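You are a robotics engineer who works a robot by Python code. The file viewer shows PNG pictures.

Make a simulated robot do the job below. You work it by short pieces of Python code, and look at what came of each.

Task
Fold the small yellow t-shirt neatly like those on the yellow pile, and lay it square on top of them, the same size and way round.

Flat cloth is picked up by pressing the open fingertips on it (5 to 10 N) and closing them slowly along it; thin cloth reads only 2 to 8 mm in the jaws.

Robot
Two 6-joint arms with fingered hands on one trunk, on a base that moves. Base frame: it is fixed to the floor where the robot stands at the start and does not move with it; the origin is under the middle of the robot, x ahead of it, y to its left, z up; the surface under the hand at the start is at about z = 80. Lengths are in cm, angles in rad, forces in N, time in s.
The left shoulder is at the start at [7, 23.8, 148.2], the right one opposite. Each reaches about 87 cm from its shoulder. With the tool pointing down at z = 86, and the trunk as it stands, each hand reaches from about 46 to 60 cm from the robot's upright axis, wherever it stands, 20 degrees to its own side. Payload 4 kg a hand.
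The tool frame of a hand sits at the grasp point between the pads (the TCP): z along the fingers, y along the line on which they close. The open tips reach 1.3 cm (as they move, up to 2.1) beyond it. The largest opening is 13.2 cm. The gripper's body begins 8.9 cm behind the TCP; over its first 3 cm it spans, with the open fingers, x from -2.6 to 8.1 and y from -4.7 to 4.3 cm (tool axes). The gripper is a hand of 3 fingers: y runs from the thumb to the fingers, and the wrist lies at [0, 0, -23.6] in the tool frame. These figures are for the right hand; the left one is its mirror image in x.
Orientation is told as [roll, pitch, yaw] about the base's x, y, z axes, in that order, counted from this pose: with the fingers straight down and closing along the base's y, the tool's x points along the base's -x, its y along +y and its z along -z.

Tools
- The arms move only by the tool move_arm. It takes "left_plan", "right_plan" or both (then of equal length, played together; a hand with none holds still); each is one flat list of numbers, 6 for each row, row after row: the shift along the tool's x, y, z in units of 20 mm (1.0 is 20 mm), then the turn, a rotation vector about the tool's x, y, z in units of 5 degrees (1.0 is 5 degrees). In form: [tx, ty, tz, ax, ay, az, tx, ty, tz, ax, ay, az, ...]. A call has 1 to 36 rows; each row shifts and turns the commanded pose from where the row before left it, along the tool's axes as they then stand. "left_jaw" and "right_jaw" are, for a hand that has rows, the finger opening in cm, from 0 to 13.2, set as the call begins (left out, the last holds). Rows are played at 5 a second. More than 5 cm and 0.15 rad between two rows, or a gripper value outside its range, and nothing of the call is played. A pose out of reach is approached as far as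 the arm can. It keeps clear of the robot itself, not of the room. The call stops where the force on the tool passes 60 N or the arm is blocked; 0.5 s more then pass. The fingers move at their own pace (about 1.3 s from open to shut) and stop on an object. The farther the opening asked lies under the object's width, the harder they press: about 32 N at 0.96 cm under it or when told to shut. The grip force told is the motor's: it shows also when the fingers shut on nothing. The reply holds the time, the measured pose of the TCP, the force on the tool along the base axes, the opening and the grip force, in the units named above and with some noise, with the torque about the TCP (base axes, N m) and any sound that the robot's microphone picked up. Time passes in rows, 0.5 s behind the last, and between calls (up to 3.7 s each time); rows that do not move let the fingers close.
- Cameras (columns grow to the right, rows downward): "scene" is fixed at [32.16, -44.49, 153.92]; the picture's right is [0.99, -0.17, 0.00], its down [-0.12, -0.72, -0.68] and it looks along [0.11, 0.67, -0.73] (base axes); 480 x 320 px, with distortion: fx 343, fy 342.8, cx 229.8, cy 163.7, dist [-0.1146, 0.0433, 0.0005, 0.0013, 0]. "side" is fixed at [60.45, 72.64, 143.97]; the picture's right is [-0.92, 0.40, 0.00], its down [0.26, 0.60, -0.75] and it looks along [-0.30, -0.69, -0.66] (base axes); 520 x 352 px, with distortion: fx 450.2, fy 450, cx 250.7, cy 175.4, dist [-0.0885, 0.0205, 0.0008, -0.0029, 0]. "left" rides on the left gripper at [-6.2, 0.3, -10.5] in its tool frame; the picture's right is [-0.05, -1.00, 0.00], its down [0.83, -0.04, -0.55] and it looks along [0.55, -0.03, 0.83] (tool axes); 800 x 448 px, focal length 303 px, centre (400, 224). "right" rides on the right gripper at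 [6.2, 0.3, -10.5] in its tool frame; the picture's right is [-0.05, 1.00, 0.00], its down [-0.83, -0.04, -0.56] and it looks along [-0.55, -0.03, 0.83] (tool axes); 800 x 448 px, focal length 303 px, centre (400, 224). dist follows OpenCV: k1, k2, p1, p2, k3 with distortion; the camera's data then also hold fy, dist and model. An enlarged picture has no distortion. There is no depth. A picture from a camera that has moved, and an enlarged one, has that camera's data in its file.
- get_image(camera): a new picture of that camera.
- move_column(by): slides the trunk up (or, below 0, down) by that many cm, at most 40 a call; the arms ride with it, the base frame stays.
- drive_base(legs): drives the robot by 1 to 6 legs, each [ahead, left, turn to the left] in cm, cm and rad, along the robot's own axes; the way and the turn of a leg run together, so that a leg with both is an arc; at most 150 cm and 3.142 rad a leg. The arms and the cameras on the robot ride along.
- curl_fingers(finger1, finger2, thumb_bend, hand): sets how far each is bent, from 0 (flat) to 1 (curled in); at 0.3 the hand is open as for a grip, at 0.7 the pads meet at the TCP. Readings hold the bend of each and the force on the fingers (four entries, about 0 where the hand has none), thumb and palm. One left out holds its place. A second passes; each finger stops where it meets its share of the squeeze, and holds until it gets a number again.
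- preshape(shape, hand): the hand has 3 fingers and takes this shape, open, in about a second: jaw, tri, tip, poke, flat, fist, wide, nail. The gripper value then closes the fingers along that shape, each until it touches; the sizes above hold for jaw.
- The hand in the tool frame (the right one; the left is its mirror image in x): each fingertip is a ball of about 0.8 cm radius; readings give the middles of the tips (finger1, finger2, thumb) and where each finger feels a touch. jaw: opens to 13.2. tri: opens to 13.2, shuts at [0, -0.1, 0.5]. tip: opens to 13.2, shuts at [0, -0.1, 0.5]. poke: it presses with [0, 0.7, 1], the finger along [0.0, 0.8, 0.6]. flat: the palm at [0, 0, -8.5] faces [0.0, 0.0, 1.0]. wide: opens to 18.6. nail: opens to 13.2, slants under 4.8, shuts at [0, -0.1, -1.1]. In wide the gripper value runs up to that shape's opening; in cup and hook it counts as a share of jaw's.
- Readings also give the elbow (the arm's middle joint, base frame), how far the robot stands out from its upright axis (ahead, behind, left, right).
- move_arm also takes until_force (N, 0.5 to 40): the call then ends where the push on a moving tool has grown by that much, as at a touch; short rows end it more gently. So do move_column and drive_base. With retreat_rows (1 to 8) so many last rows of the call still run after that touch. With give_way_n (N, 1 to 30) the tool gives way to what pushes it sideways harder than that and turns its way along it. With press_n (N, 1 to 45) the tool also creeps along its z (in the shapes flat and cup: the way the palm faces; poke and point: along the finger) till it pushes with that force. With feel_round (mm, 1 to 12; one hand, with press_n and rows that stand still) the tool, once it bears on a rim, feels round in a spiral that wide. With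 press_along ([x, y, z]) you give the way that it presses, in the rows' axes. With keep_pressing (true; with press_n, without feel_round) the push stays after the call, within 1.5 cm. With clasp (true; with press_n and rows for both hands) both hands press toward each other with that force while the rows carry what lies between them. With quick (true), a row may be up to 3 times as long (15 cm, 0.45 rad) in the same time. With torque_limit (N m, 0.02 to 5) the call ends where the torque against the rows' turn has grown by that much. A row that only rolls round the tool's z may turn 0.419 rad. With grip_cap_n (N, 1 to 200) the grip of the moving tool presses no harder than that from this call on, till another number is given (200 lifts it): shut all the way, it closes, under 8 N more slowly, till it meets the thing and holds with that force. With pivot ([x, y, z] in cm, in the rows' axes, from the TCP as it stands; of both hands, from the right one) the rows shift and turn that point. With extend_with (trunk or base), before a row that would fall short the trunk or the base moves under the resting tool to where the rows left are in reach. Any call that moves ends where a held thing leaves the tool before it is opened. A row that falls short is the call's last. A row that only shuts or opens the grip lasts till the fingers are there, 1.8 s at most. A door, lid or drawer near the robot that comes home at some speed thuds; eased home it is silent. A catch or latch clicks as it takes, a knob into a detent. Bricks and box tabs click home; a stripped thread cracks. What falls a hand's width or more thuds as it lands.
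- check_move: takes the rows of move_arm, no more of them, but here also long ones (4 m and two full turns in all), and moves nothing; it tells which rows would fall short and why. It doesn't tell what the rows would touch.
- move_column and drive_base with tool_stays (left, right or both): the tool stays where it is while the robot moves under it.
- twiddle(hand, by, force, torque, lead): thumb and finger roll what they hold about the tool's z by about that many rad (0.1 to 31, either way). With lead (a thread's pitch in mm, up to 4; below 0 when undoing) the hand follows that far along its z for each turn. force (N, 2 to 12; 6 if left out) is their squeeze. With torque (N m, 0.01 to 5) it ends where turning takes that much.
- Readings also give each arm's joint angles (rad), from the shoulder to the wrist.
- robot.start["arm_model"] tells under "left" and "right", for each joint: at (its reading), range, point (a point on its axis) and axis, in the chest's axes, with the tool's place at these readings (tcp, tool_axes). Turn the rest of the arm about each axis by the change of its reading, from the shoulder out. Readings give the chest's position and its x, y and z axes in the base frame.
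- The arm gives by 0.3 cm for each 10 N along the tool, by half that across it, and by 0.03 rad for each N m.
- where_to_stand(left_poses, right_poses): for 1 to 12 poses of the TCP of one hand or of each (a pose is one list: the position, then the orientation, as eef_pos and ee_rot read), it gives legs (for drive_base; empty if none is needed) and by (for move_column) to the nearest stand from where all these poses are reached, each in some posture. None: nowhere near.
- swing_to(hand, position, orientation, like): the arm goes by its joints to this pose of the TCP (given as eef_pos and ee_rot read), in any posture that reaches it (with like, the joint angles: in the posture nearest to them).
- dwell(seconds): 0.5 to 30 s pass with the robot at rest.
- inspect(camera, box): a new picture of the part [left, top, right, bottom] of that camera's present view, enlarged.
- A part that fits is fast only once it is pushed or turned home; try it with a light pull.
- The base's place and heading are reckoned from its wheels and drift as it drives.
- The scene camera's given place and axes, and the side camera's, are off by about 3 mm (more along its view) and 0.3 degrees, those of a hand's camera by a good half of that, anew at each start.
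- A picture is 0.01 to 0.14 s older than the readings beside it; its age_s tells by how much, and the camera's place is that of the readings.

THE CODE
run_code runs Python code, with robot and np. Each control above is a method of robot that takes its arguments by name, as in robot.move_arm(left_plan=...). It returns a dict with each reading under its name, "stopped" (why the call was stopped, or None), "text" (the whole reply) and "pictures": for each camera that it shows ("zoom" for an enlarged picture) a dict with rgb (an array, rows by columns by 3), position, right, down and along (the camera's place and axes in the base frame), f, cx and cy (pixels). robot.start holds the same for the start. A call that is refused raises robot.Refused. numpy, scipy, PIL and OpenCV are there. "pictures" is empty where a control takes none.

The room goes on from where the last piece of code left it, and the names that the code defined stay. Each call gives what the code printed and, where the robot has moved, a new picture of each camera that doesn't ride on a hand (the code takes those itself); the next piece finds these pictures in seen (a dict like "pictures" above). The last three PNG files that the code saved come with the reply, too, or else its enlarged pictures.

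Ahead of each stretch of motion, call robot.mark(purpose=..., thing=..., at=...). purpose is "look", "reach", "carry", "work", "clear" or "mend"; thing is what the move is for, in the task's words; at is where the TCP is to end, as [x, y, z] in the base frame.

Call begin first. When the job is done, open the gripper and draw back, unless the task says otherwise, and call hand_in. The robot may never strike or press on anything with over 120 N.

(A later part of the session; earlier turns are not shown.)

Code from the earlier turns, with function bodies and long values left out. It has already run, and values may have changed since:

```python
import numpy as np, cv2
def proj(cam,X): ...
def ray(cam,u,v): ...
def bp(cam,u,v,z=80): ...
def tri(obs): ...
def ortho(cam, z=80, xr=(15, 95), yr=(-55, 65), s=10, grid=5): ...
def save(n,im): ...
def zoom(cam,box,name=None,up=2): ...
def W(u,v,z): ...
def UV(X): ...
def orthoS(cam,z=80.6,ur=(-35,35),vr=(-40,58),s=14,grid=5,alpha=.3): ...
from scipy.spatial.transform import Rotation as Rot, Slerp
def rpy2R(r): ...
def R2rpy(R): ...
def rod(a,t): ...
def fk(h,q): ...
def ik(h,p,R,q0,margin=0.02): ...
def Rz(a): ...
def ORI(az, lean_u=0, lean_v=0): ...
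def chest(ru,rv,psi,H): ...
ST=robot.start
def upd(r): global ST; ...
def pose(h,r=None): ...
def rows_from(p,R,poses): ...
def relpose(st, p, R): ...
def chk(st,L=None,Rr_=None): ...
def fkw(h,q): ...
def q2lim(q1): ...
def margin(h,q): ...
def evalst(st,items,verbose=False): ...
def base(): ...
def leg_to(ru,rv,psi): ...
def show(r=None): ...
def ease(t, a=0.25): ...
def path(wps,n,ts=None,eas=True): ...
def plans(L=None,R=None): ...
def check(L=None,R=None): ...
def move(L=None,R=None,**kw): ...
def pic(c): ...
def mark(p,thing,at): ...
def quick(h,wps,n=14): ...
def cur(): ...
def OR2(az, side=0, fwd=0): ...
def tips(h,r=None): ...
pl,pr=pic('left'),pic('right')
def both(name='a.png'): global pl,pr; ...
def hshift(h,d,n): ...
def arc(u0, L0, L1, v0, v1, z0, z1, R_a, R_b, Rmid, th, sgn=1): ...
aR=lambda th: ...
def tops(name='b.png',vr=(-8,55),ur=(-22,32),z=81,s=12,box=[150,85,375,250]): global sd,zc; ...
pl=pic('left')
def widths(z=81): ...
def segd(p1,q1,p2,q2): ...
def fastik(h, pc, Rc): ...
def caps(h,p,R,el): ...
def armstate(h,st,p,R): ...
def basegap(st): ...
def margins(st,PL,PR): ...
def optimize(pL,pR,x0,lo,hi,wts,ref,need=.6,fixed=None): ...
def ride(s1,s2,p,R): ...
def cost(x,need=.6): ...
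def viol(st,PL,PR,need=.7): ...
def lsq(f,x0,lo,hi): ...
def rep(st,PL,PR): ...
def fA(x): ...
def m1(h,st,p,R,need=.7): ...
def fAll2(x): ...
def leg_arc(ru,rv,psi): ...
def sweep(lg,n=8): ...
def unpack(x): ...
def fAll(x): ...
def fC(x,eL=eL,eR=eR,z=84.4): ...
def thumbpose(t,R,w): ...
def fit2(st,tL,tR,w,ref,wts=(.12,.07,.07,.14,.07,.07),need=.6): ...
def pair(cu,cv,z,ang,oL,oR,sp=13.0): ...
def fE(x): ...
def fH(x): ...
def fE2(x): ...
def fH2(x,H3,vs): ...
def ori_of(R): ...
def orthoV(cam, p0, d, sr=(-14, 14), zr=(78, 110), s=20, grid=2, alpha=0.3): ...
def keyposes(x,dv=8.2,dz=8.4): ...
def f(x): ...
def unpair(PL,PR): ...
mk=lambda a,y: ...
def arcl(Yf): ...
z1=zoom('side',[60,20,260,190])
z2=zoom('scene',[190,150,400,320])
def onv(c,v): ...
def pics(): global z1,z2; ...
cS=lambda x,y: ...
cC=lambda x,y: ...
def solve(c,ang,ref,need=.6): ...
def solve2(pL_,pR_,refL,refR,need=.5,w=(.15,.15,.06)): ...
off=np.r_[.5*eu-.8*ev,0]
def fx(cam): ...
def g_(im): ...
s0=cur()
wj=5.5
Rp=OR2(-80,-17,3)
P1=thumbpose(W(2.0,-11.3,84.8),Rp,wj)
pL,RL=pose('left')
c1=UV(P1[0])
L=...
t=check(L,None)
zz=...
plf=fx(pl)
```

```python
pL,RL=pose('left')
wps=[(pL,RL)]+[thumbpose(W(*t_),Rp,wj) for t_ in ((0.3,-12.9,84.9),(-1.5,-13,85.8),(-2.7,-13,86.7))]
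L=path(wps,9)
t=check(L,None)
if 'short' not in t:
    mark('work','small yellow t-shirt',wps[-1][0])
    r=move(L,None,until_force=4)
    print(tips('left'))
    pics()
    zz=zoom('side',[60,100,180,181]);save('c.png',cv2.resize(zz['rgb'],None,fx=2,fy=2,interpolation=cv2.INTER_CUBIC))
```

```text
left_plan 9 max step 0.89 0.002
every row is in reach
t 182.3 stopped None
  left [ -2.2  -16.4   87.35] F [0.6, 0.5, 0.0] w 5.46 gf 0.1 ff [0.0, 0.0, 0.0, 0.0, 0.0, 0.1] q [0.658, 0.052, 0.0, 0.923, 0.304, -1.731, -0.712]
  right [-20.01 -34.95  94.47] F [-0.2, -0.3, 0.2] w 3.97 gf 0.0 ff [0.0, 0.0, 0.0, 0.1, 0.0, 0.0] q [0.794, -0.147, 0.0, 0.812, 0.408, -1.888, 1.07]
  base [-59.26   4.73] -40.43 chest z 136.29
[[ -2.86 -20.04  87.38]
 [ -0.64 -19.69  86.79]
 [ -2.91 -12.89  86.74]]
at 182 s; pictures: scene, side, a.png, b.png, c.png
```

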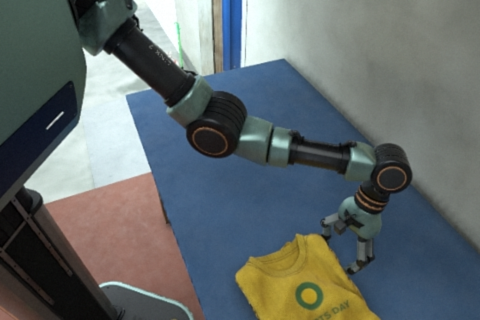

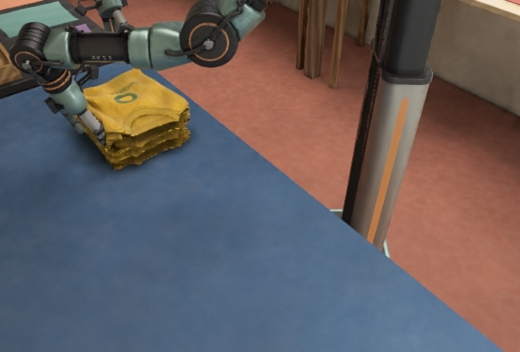

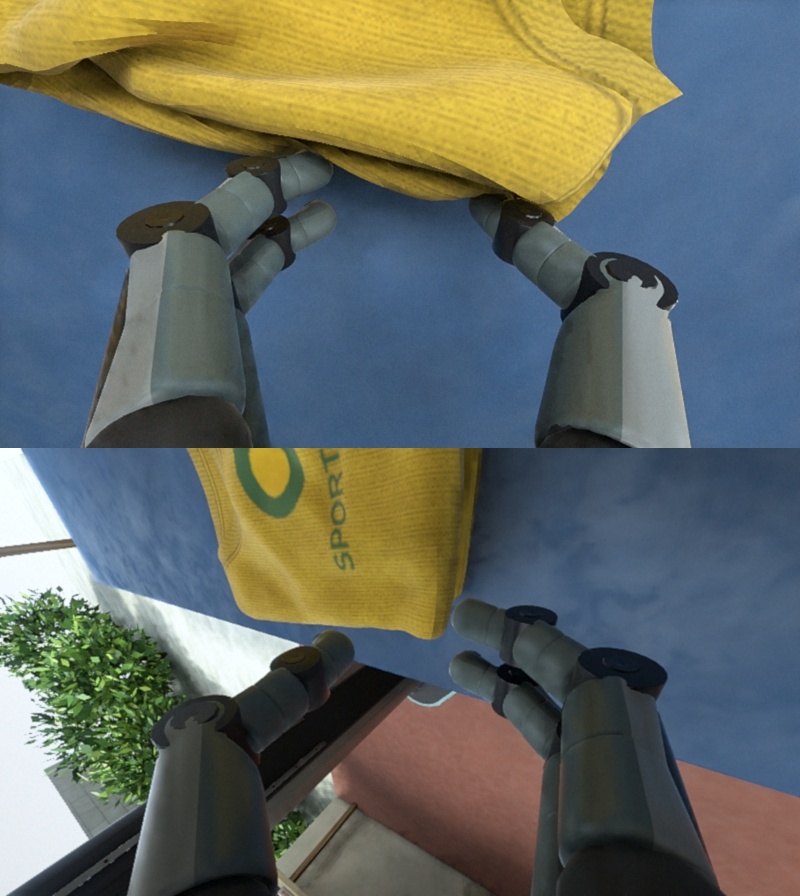

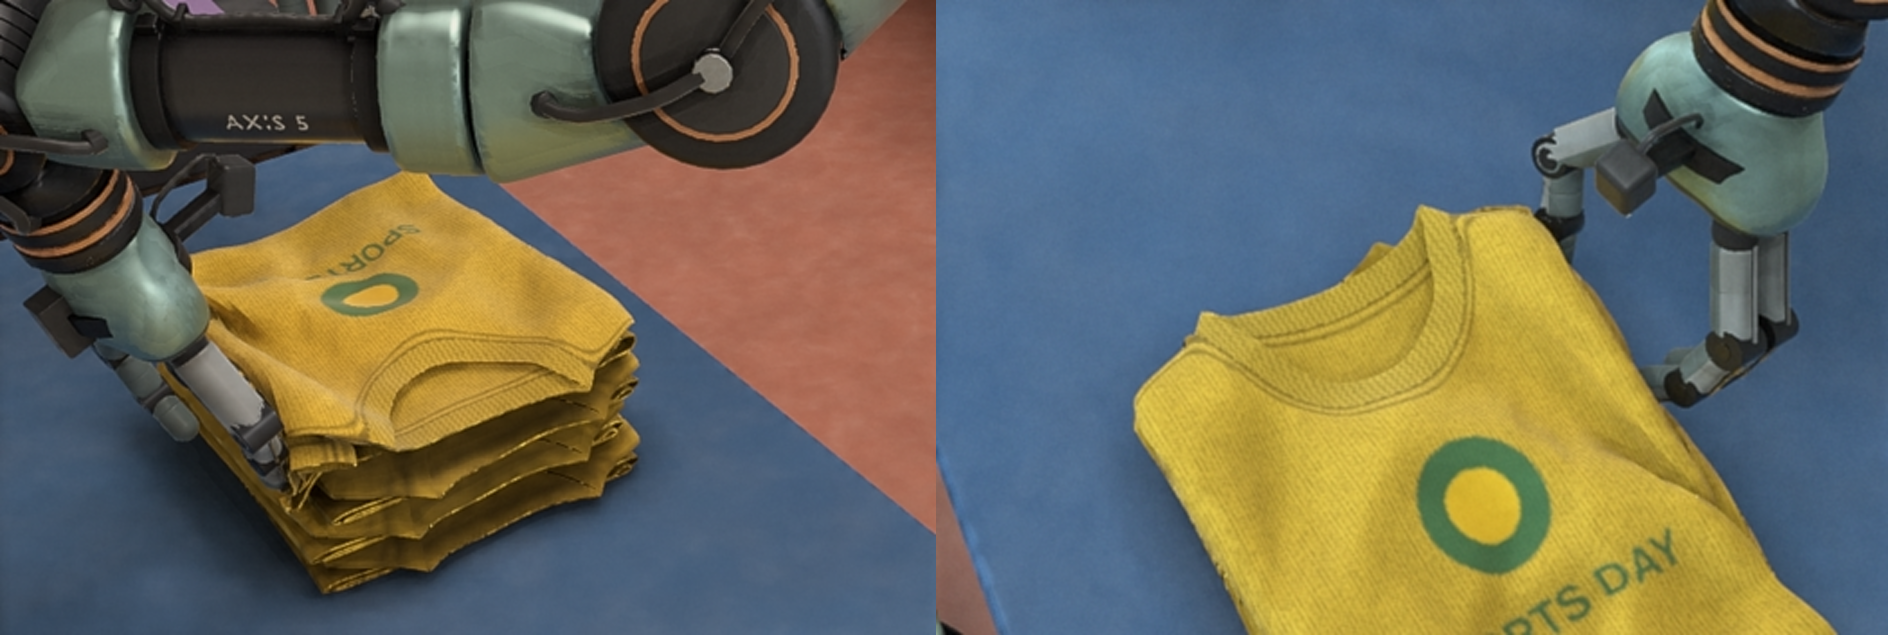

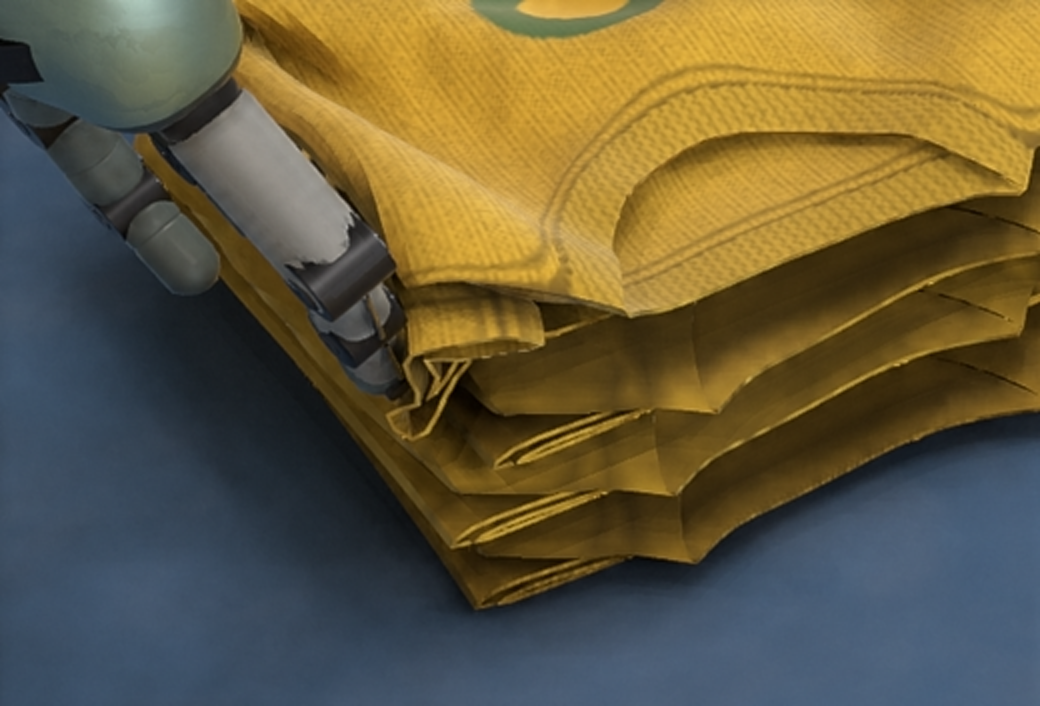

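```python
pL,RL=pose('left')
wps=[(pL,RL)]+[thumbpose(W(*t_),Rp,wj) for t_ in ((-0.5,-13,87.3),(1.0,-13,90.0))]
L=path(wps,6)
t=check(L,None)
if 'short' not in t:
    mark('clear','small yellow t-shirt',wps[-1][0])
    r=move(L,None)
    print(tips('left'))
    pics()
    zz=zoom('side',[60,100,180,181]);save('c.png',cv2.resize(zz['rgb'],None,fx=2,fy=2,interpolation=cv2.INTER_CUBIC))
```

```text
left_plan 6 max step 1.28 0.003
every row is in reach
t 183.9 stopped None
  left [  1.78 -16.55  90.53] F [-0.3, 0.0, -0.1] w 5.48 gf 0.1 ff [0.1, 0.1, 0.1, 0.0, 0.1, 0.1] q [0.817, 0.089, 0.0, 0.742, 0.309, -1.726, -0.749]
  right [-20.02 -34.96  94.47] F [0.0, -0.5, 0.0] w 3.97 gf 0.0 ff [0.0, 0.1, 0.0, 0.0, 0.0, 0.0] q [0.794, -0.148, 0.0, 0.812, 0.408, -1.89, 1.07]
  base [-59.26   4.73] -40.43 chest z 136.29
[[  1.13 -20.2   90.53]
 [  3.35 -19.83  89.93]
 [  1.07 -13.04  89.95]]
at 184 s; pictures: scene, side, a.png, b.png, c.png
```

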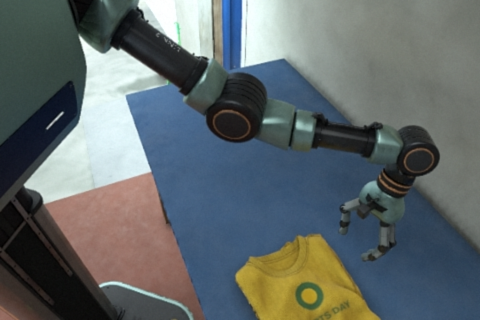

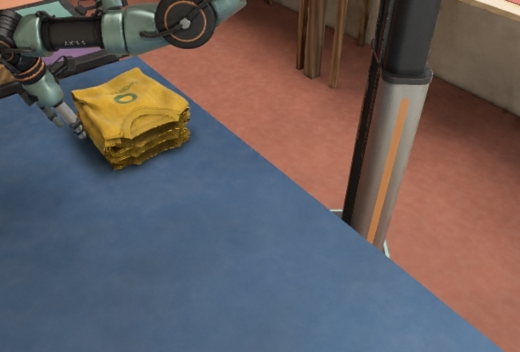

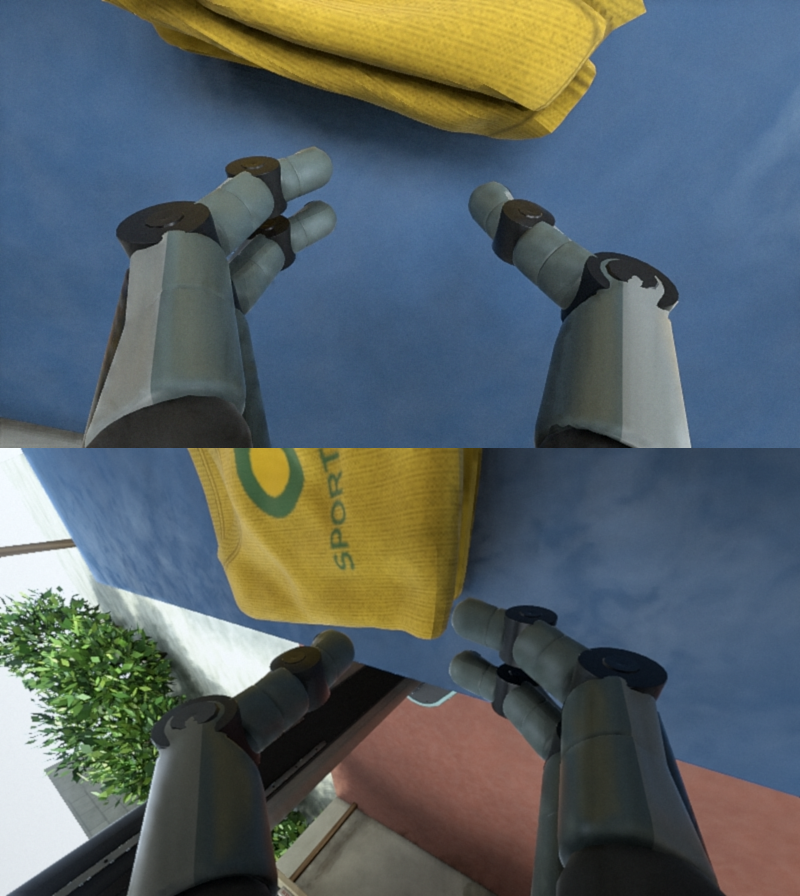

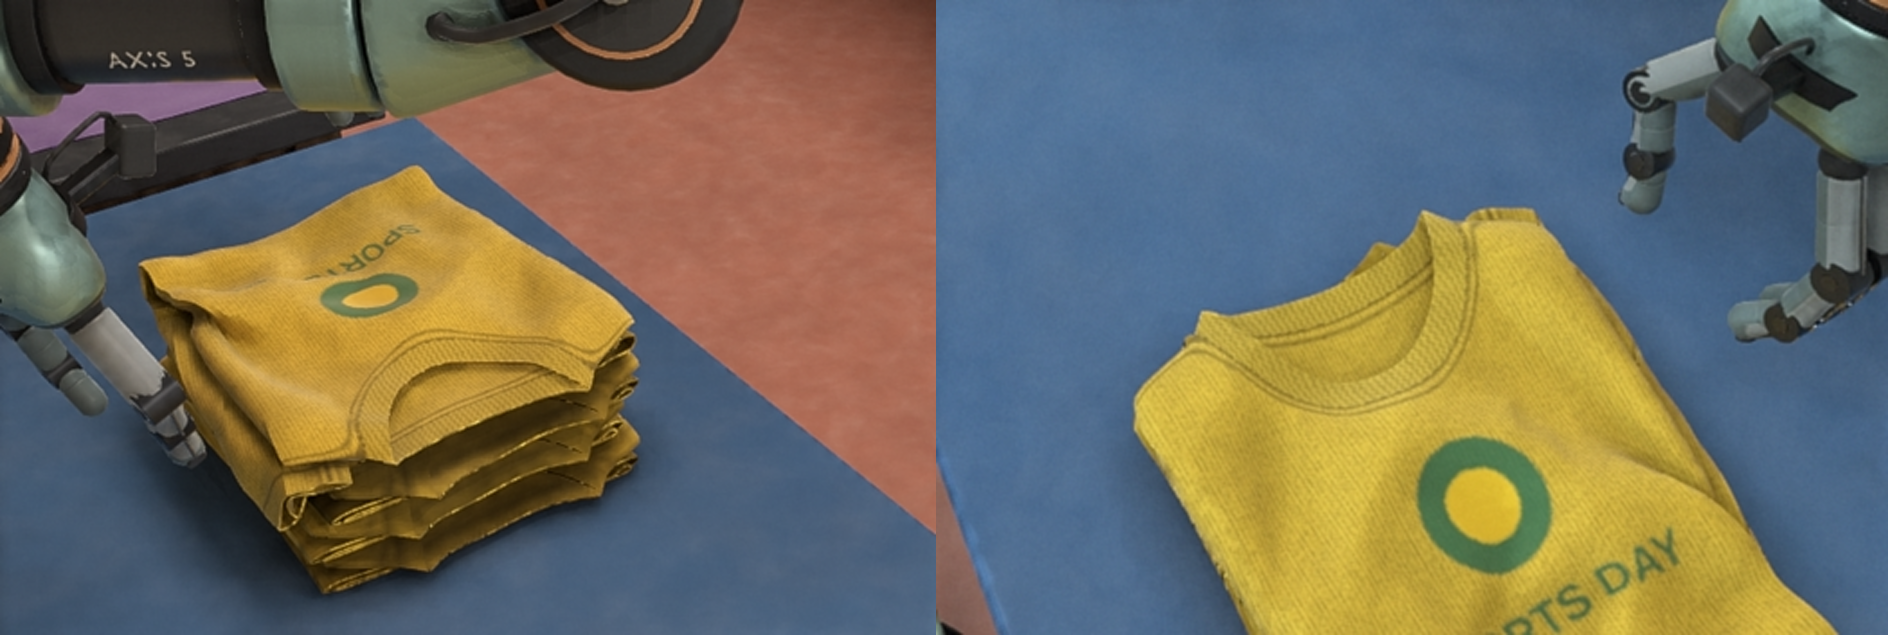

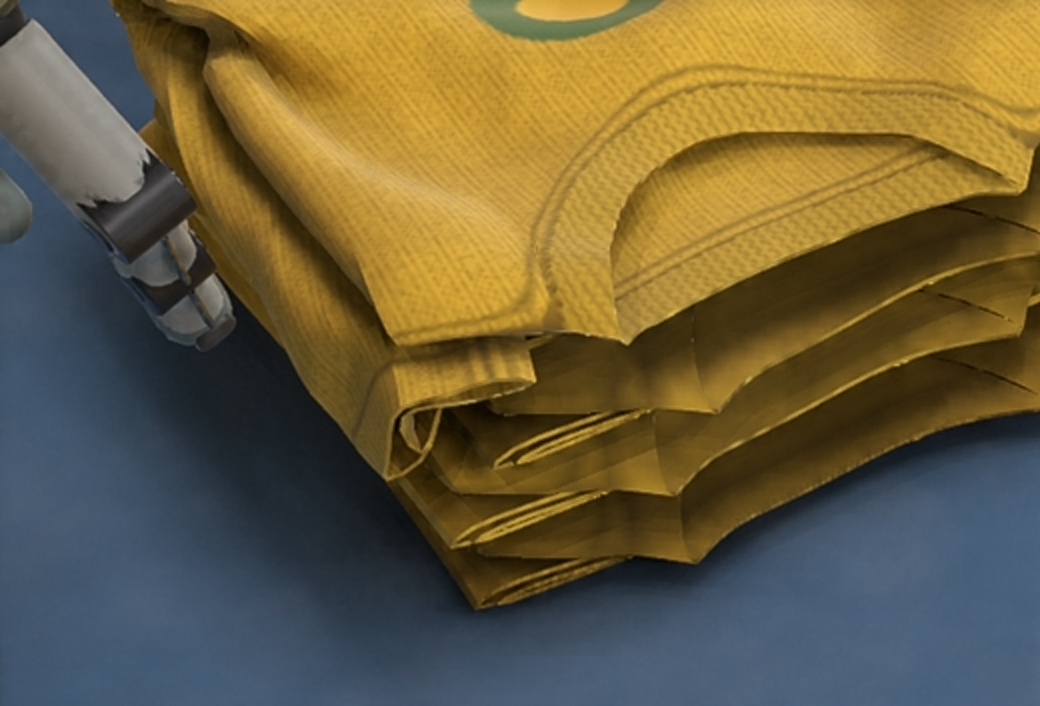

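```python
plf,prf=fx(pl),fx(pr)
for nm,obs in (('near shoulder',[cS(632,318),cC(1138,392)]),('near collar',[cS(590,391),cC(1203,312)]),('far collar',[cS(398,464),cC(1423,211),(plf,646,14)]),('far shoulder',[(zz,395/2,340/2),(plf,535,109)]),
    ('ring',[cS(370,295),cC(1484,504)]),('near fold',[cS(418,166),(prf,437,190)]),('flap corner',[(zz,535/2,382/2),(plf,595,66)]),('tube',[(zz,386/2,478/2),(plf,549,135)]),('pile top far collar',[(zz,718/2,412/2),cC(1378,243)]),
    ('pile top far collar before',[(zz,672/2,426/2),cC(1400,238)])):
    X,e=tri(obs);print(nm,np.round(UV(X),2),np.round(e,2))
# overlay of the pile's first outline on the present views
pile=np.array([(-4.2,-9.5),(-8.3,-8.5),(-9.0,-7.5),(-14,-8.7),(-19.4,-7.8),(-20.3,-8.5),(-23.4,-9.8),(-23.6,-12),(-22.6,-31),(-13,-31.5),(-3.8,-30.8),(-4.2,-9.5)])
def over(cam,z,s=22,ur=(-28,2),vr=(-38,-2)):
    im=orthoS(cam,z=z,ur=ur,vr=vr,s=s,grid=2,alpha=.15)
    pts=np.c_[(vr[1]-pile[:,1])*s,(ur[1]-pile[:,0])*s].astype(np.int32);cv2.polylines(im,[pts],False,(255,0,0),1);return im
save('a.png',np.hstack([over(z1,88.3),over(z2,88.3)]))
save('b.png',np.hstack([over(plf,86.5),over(prf,88.3)]))
zA=zoom('side',[62,55,212,175]);save('c.png',cv2.resize(zA['rgb'],None,fx=2.4,fy=2.4,interpolation=cv2.INTER_CUBIC))
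```

```text
near shoulder [-24.37 -10.79  88.78] [0.21 0.21]
near collar [-19.81  -7.84  87.38] [0.22 0.22]
far collar [-8.25 -7.54 87.82] [0.4  0.37 0.16]
far shoulder [ -3.87 -10.81  87.86] [0.08 0.08]
ring [-13.5  -20.94  89.36] [0.22 0.22]
near fold [-22.52 -33.05  89.3 ] [0.16 0.16]
flap corner [-6.34 -8.46 86.86] [0.06 0.06]
tube [-2.74 -8.91 85.5 ] [0.37 0.37]
pile top far collar [-9.95 -6.87 85.28] [0.32 0.32]
pile top far collar before [-8.8  -7.05 85.26] [0.3 0.3]
at 184 s; pictures: a.png, b.png, c.png
```

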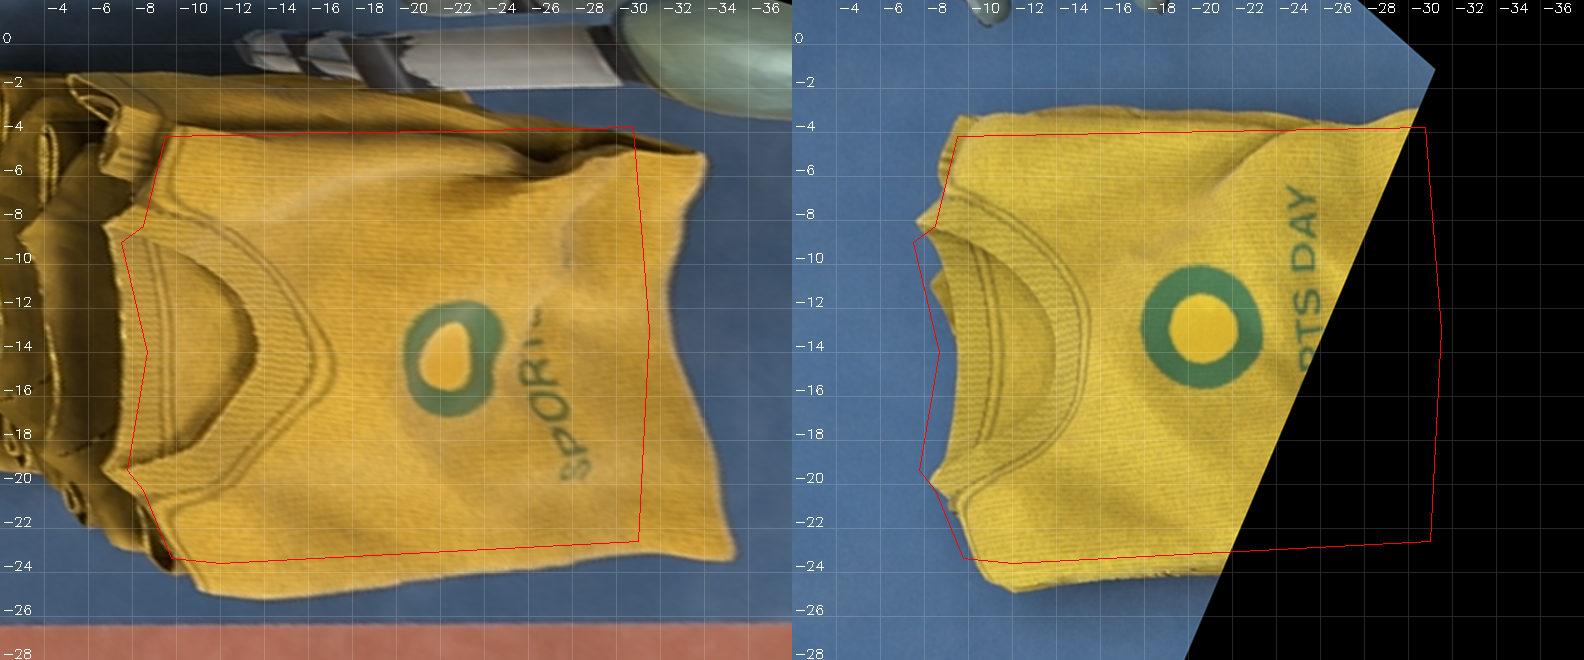

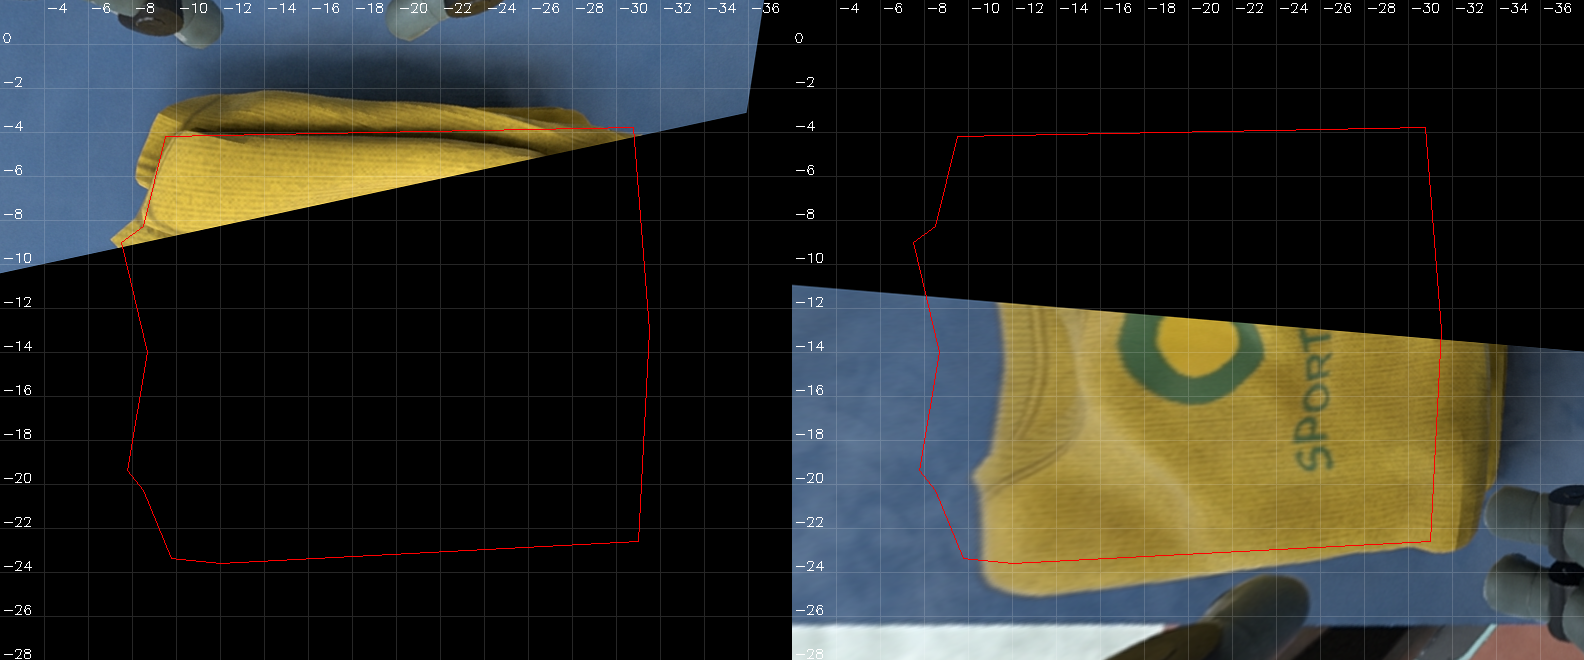

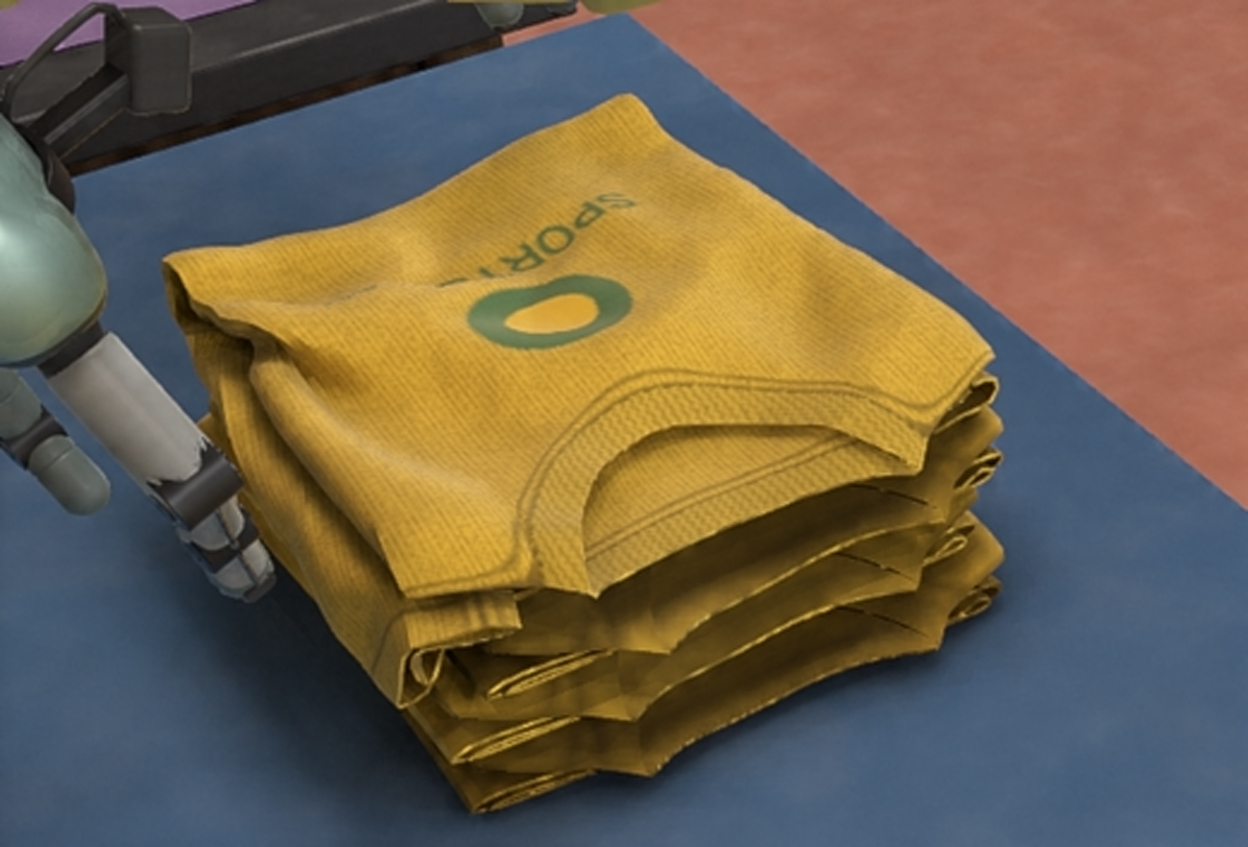

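```python
s0=cur();wj=7.5
Rq=OR2(-90,0,26)
for t_ in ((-2.6,-10.0,89.6),(-2.7,-10.0,87.2),(-6.3,-9.4,87.3)):
    P_=thumbpose(W(*t_),Rq,wj)
    print(np.round(UV(P_[0]),1),np.round(UV(P_[0]+Rq@np.array([0,wj/2+.85,.5])),1),{k:round(float(v),1) for k,v in margins(s0,P_,pose('right')).items() if v<1.5})
P1=thumbpose(W(-2.5,-10.0,89.8),Rq,wj)
pL,RL=pose('left');c1=UV(P1[0])
L=path([(pL,RL),(W(0.2,-15.3,92.2),Slerp([0,1],Rot.from_matrix([RL,Rq]))(.5).as_matrix()),P1],8)
t=check(L,None)
if 'short' not in t:
    mark('reach','small yellow t-shirt',P1[0])
    r=move(L,None,left_jaw=wj)
    print(tips('left'))
    pics()
    save('c.png',np.hstack([orthoS(pl,z=87.0,ur=(-12,2),vr=(-20,-4),s=44,grid=1,alpha=.2),orthoS(pl,z=87.8,ur=(-12,2),vr=(-20,-4),s=44,grid=1,alpha=.2)]))
    print(np.round(UV(pl['position']),1))
```

```text
[ -2.6 -14.   92. ] [ -2.6 -18.3  93.5] {}
[ -2.7 -14.   89.6] [ -2.7 -18.3  91.1] {}
[ -6.3 -13.4  89.7] [ -6.3 -17.7  91.2] {}
left_plan 8 max step 0.96 0.08
every row is in reach
t 185.8 stopped None
  left [ -2.53 -13.85  92.23] F [0.5, -0.2, 0.4] w 7.35 gf 0.1 ff [0.1, 0.1, 0.1, 0.0, 0.1, 0.1] q [0.253, 0.19, 0.0, 1.639, 0.529, -1.583, -0.801]
  right [-20.03 -34.93  94.48] F [-0.3, -0.5, -0.2] w 3.97 gf 0.0 ff [0.0, 0.0, 0.0, 0.0, 0.0, 0.0] q [0.798, -0.147, 0.0, 0.805, 0.41, -1.887, 1.068]
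  base [-59.26   4.73] -40.43 chest z 136.29
[[ -3.77 -18.1   93.7 ]
 [ -1.29 -18.16  93.77]
 [ -2.54  -9.9   89.83]]
[ -8.7  -9.5 101.8]
at 186 s; pictures: scene, side, a.png, b.png, c.png
```

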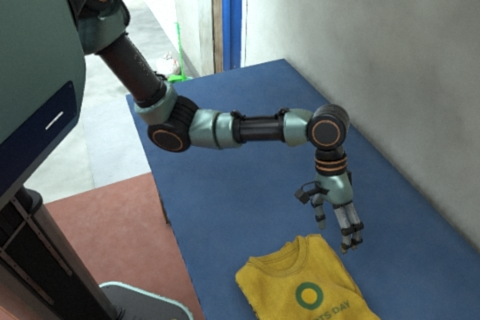

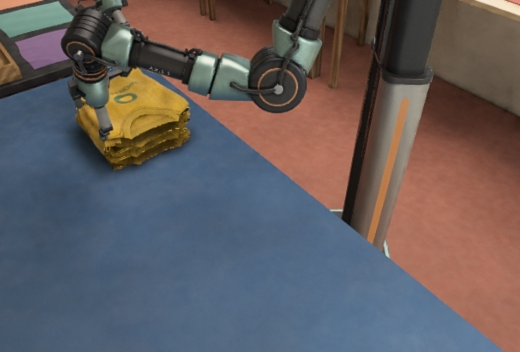

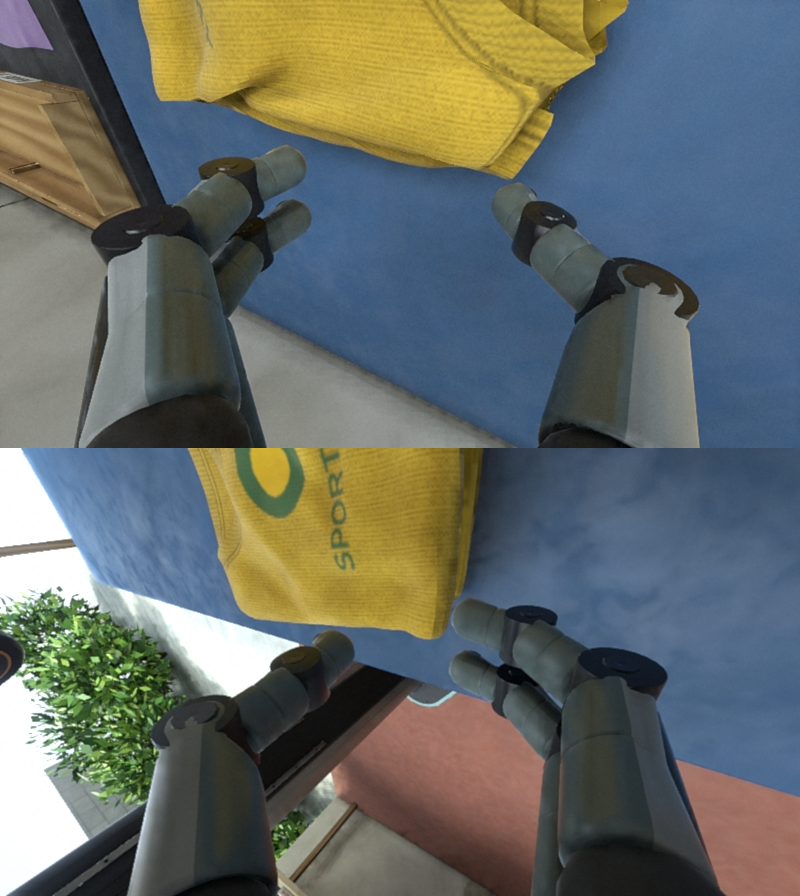

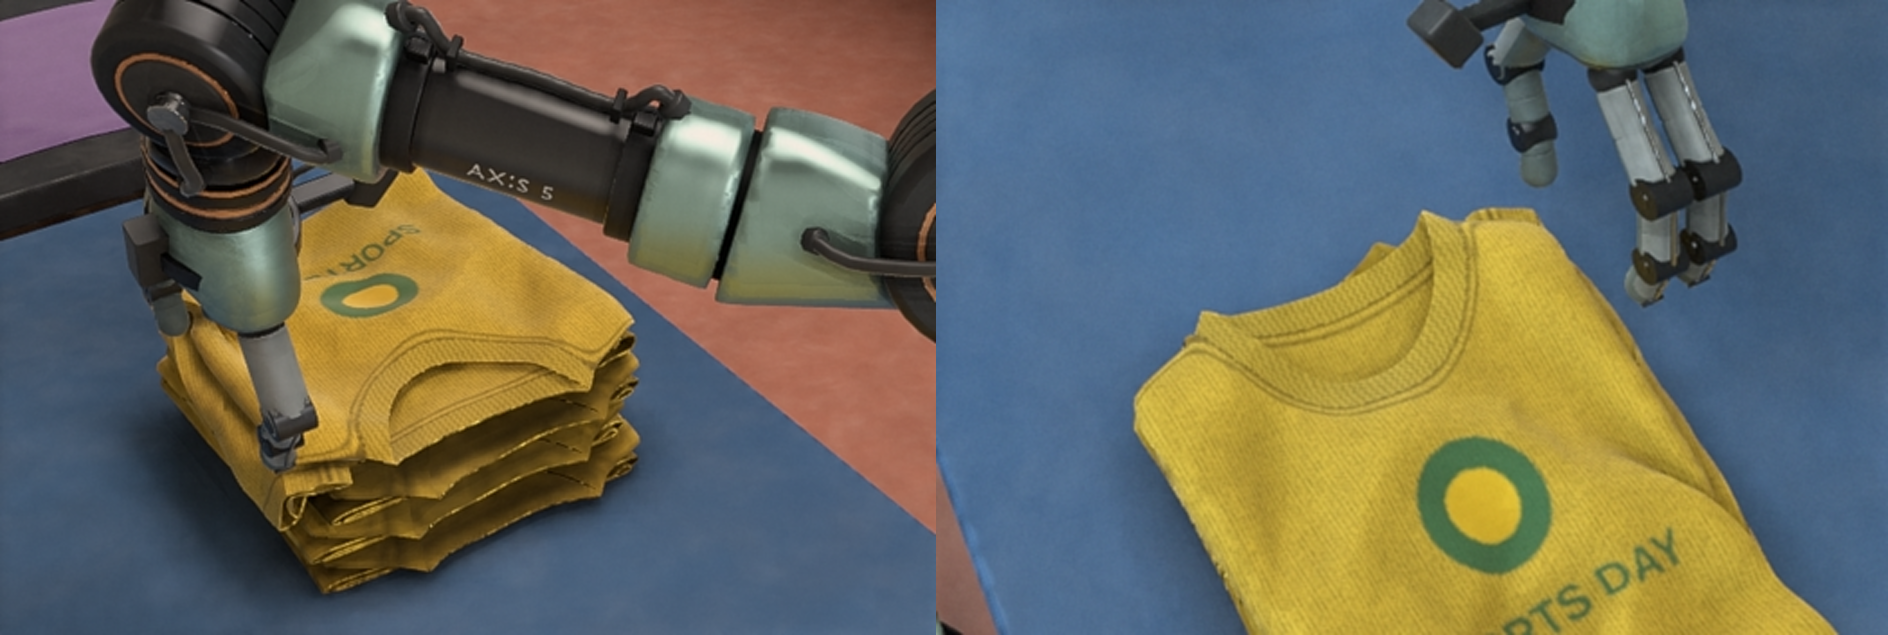

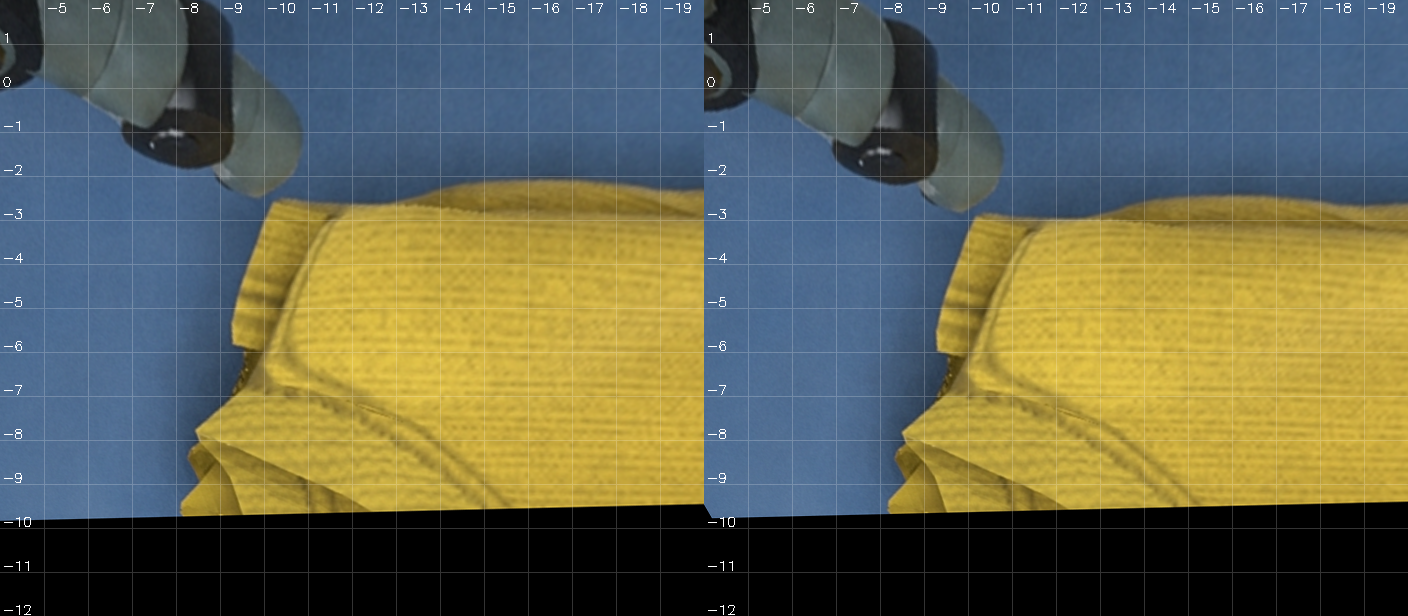

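```python
pL,RL=pose('left');tn=np.array(ST['left_fingertips'][2])
tp=lambda t_:(W(*t_)-Rq@tn,Rq)
wps=[(pL,RL)]+[tp(t_) for t_ in ((-2.75,-10.45,88.3),(-3.0,-10.5,87.3),(-3.8,-10.3,87.2),(-6.3,-9.55,87.3))]
L=path(wps,12)
t=check(L,None)
if 'short' not in t:
    mark('work','small yellow t-shirt',wps[-1][0])
    r=move(L,None,until_force=2.5)
    print(tips('left'))
    pics()
    zz=zoom('side',[60,100,180,181]);save('c.png',cv2.resize(zz['rgb'],None,fx=2,fy=2,interpolation=cv2.INTER_CUBIC))
```

```text
left_plan 12 max step 0.74 0.002
every row is in reach
t 189.0 stopped stopped in row 11 (left hand): the force on the tool changed by as much as was asked; the commanded pose now lies on the row's line, as far along as the tool got
  left [ -5.52 -13.8   89.76] F [-0.7, 0.3, 2.9] w 7.54 gf 0.1 ff [0.0, 0.0, 0.0, 0.1, 0.0, 0.0] q [0.164, 0.143, 0.0, 1.681, 0.487, -1.532, -0.813]
  right [-20.07 -34.94  94.49] F [0.0, -0.3, -0.2] w 3.97 gf 0.0 ff [0.1, 0.0, 0.0, 0.0, 0.0, 0.0] q [0.798, -0.147, 0.0, 0.803, 0.41, -1.885, 1.068]
  base [-59.26   4.73] -40.43 chest z 136.3
[[ -6.76 -18.03  91.26]
 [ -4.28 -18.1   91.33]
 [ -5.48  -9.78  87.34]]
at 189 s; pictures: scene, side, a.png, b.png, c.png
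```

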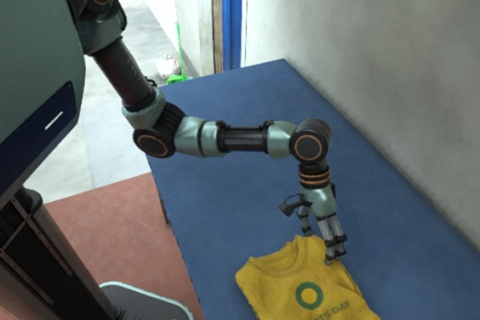

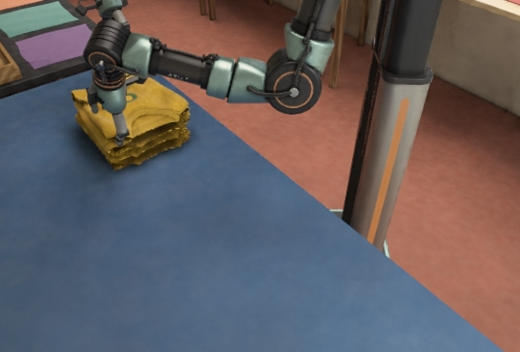

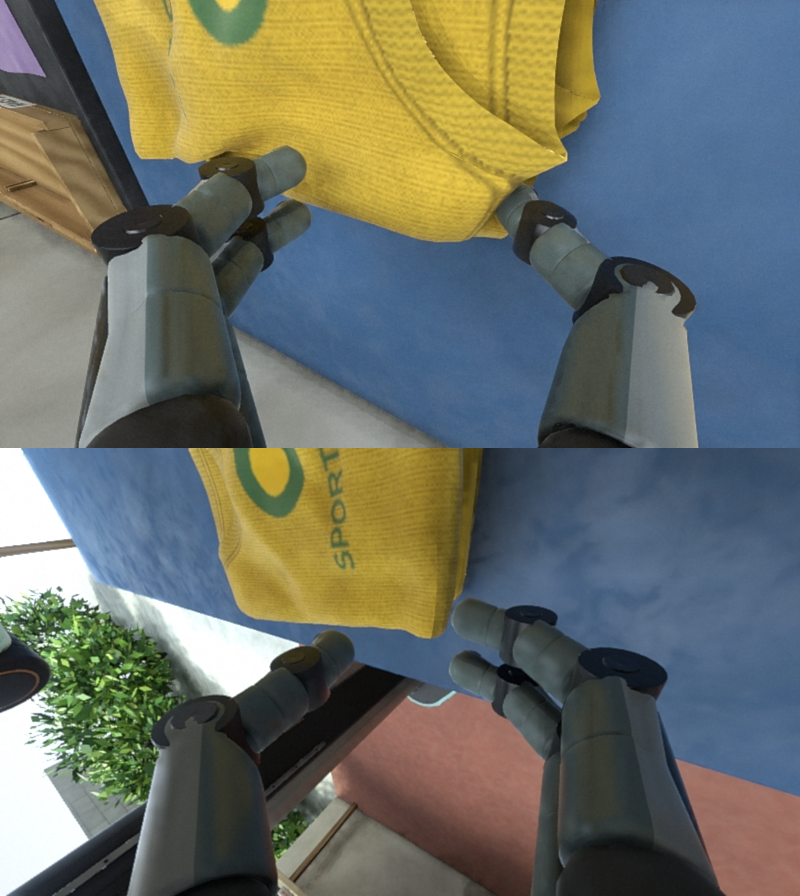

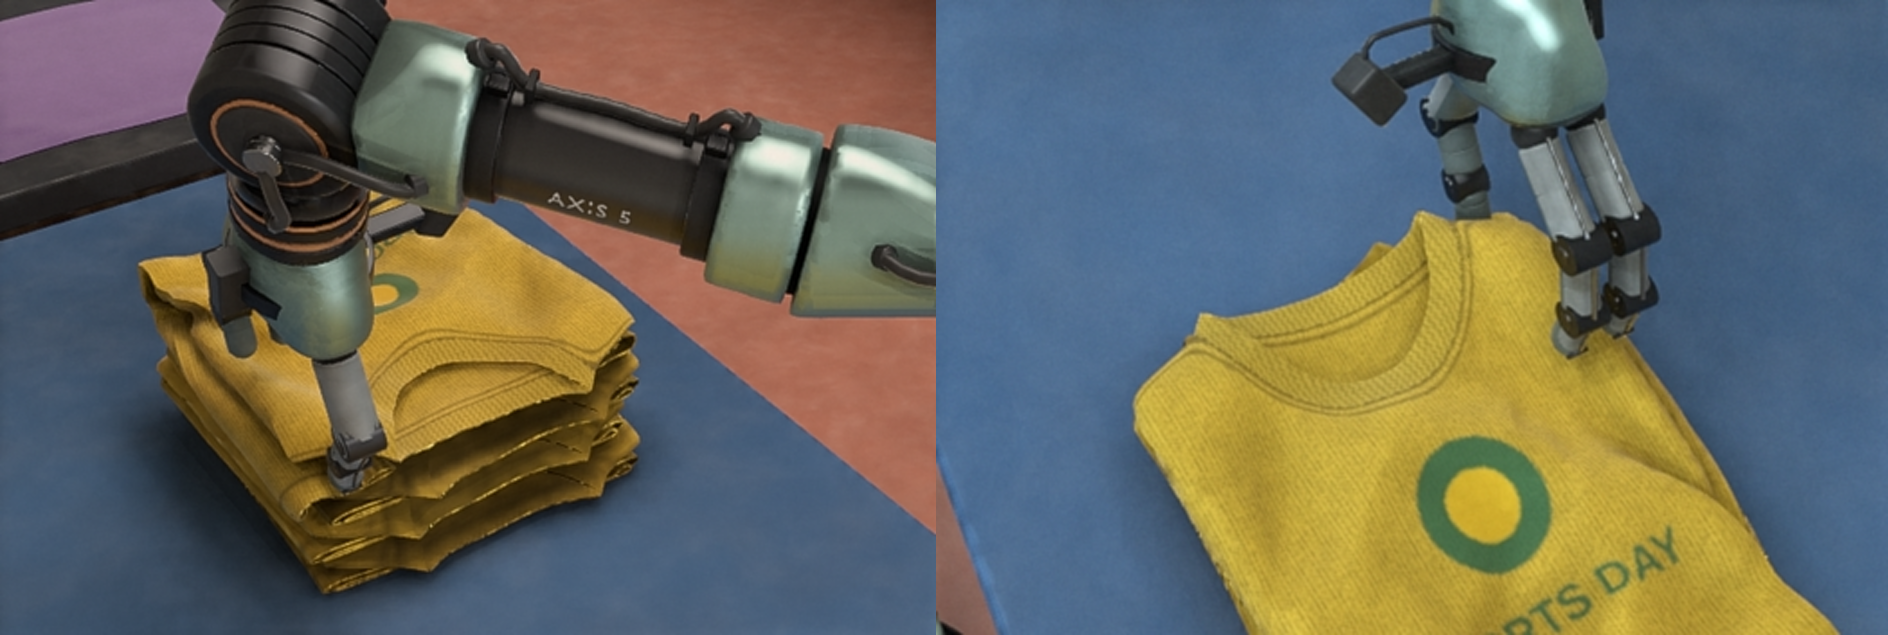

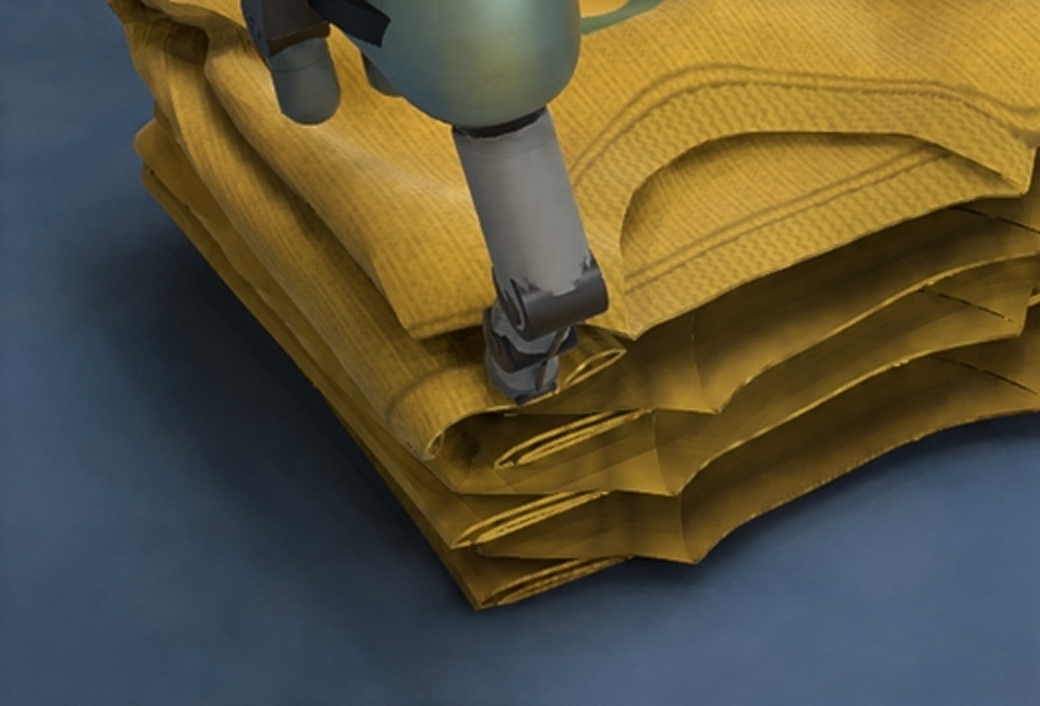

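```python
pL,RL=pose('left');tn=np.array(ST['left_fingertips'][2])
tp=lambda t_:(W(*t_)-Rq@tn,Rq)
wps=[(pL,RL)]+[tp(t_) for t_ in ((-6.2,-9.6,87.42),(-6.7,-9.4,87.55),(-6.6,-8.7,88.4),(-5.5,-7.5,91.0))]
L=path(wps,9)
t=check(L,None)
if 'short' not in t:
    mark('work','small yellow t-shirt',wps[-1][0])
    r=move(L,None,until_force=4)
    print(tips('left'))
    pics()
    zz=zoom('side',[60,100,180,181]);save('c.png',cv2.resize(zz['rgb'],None,fx=2,fy=2,interpolation=cv2.INTER_CUBIC))
```

```text
left_plan 9 max step 0.86 0.003
every row is in reach
t 191.7 stopped None
  left [ -5.5  -11.53  93.33] F [-0.1, 0.0, 0.0] w 7.56 gf 0.0 ff [0.0, 0.1, 0.0, 0.1, 0.1, 0.0] q [0.14, 0.225, 0.0, 1.815, 0.562, -1.616, -0.745]
  right [-20.02 -34.94  94.48] F [-0.2, -0.3, 0.0] w 3.97 gf 0.0 ff [0.0, 0.0, 0.0, 0.0, 0.1, 0.1] q [0.798, -0.147, 0.0, 0.805, 0.41, -1.887, 1.068]
  base [-59.26   4.73] -40.43 chest z 136.29
[[ -6.76 -15.76  94.82]
 [ -4.28 -15.83  94.91]
 [ -5.44  -7.51  90.91]]
at 192 s; pictures: scene, side, a.png, b.png, c.png
```

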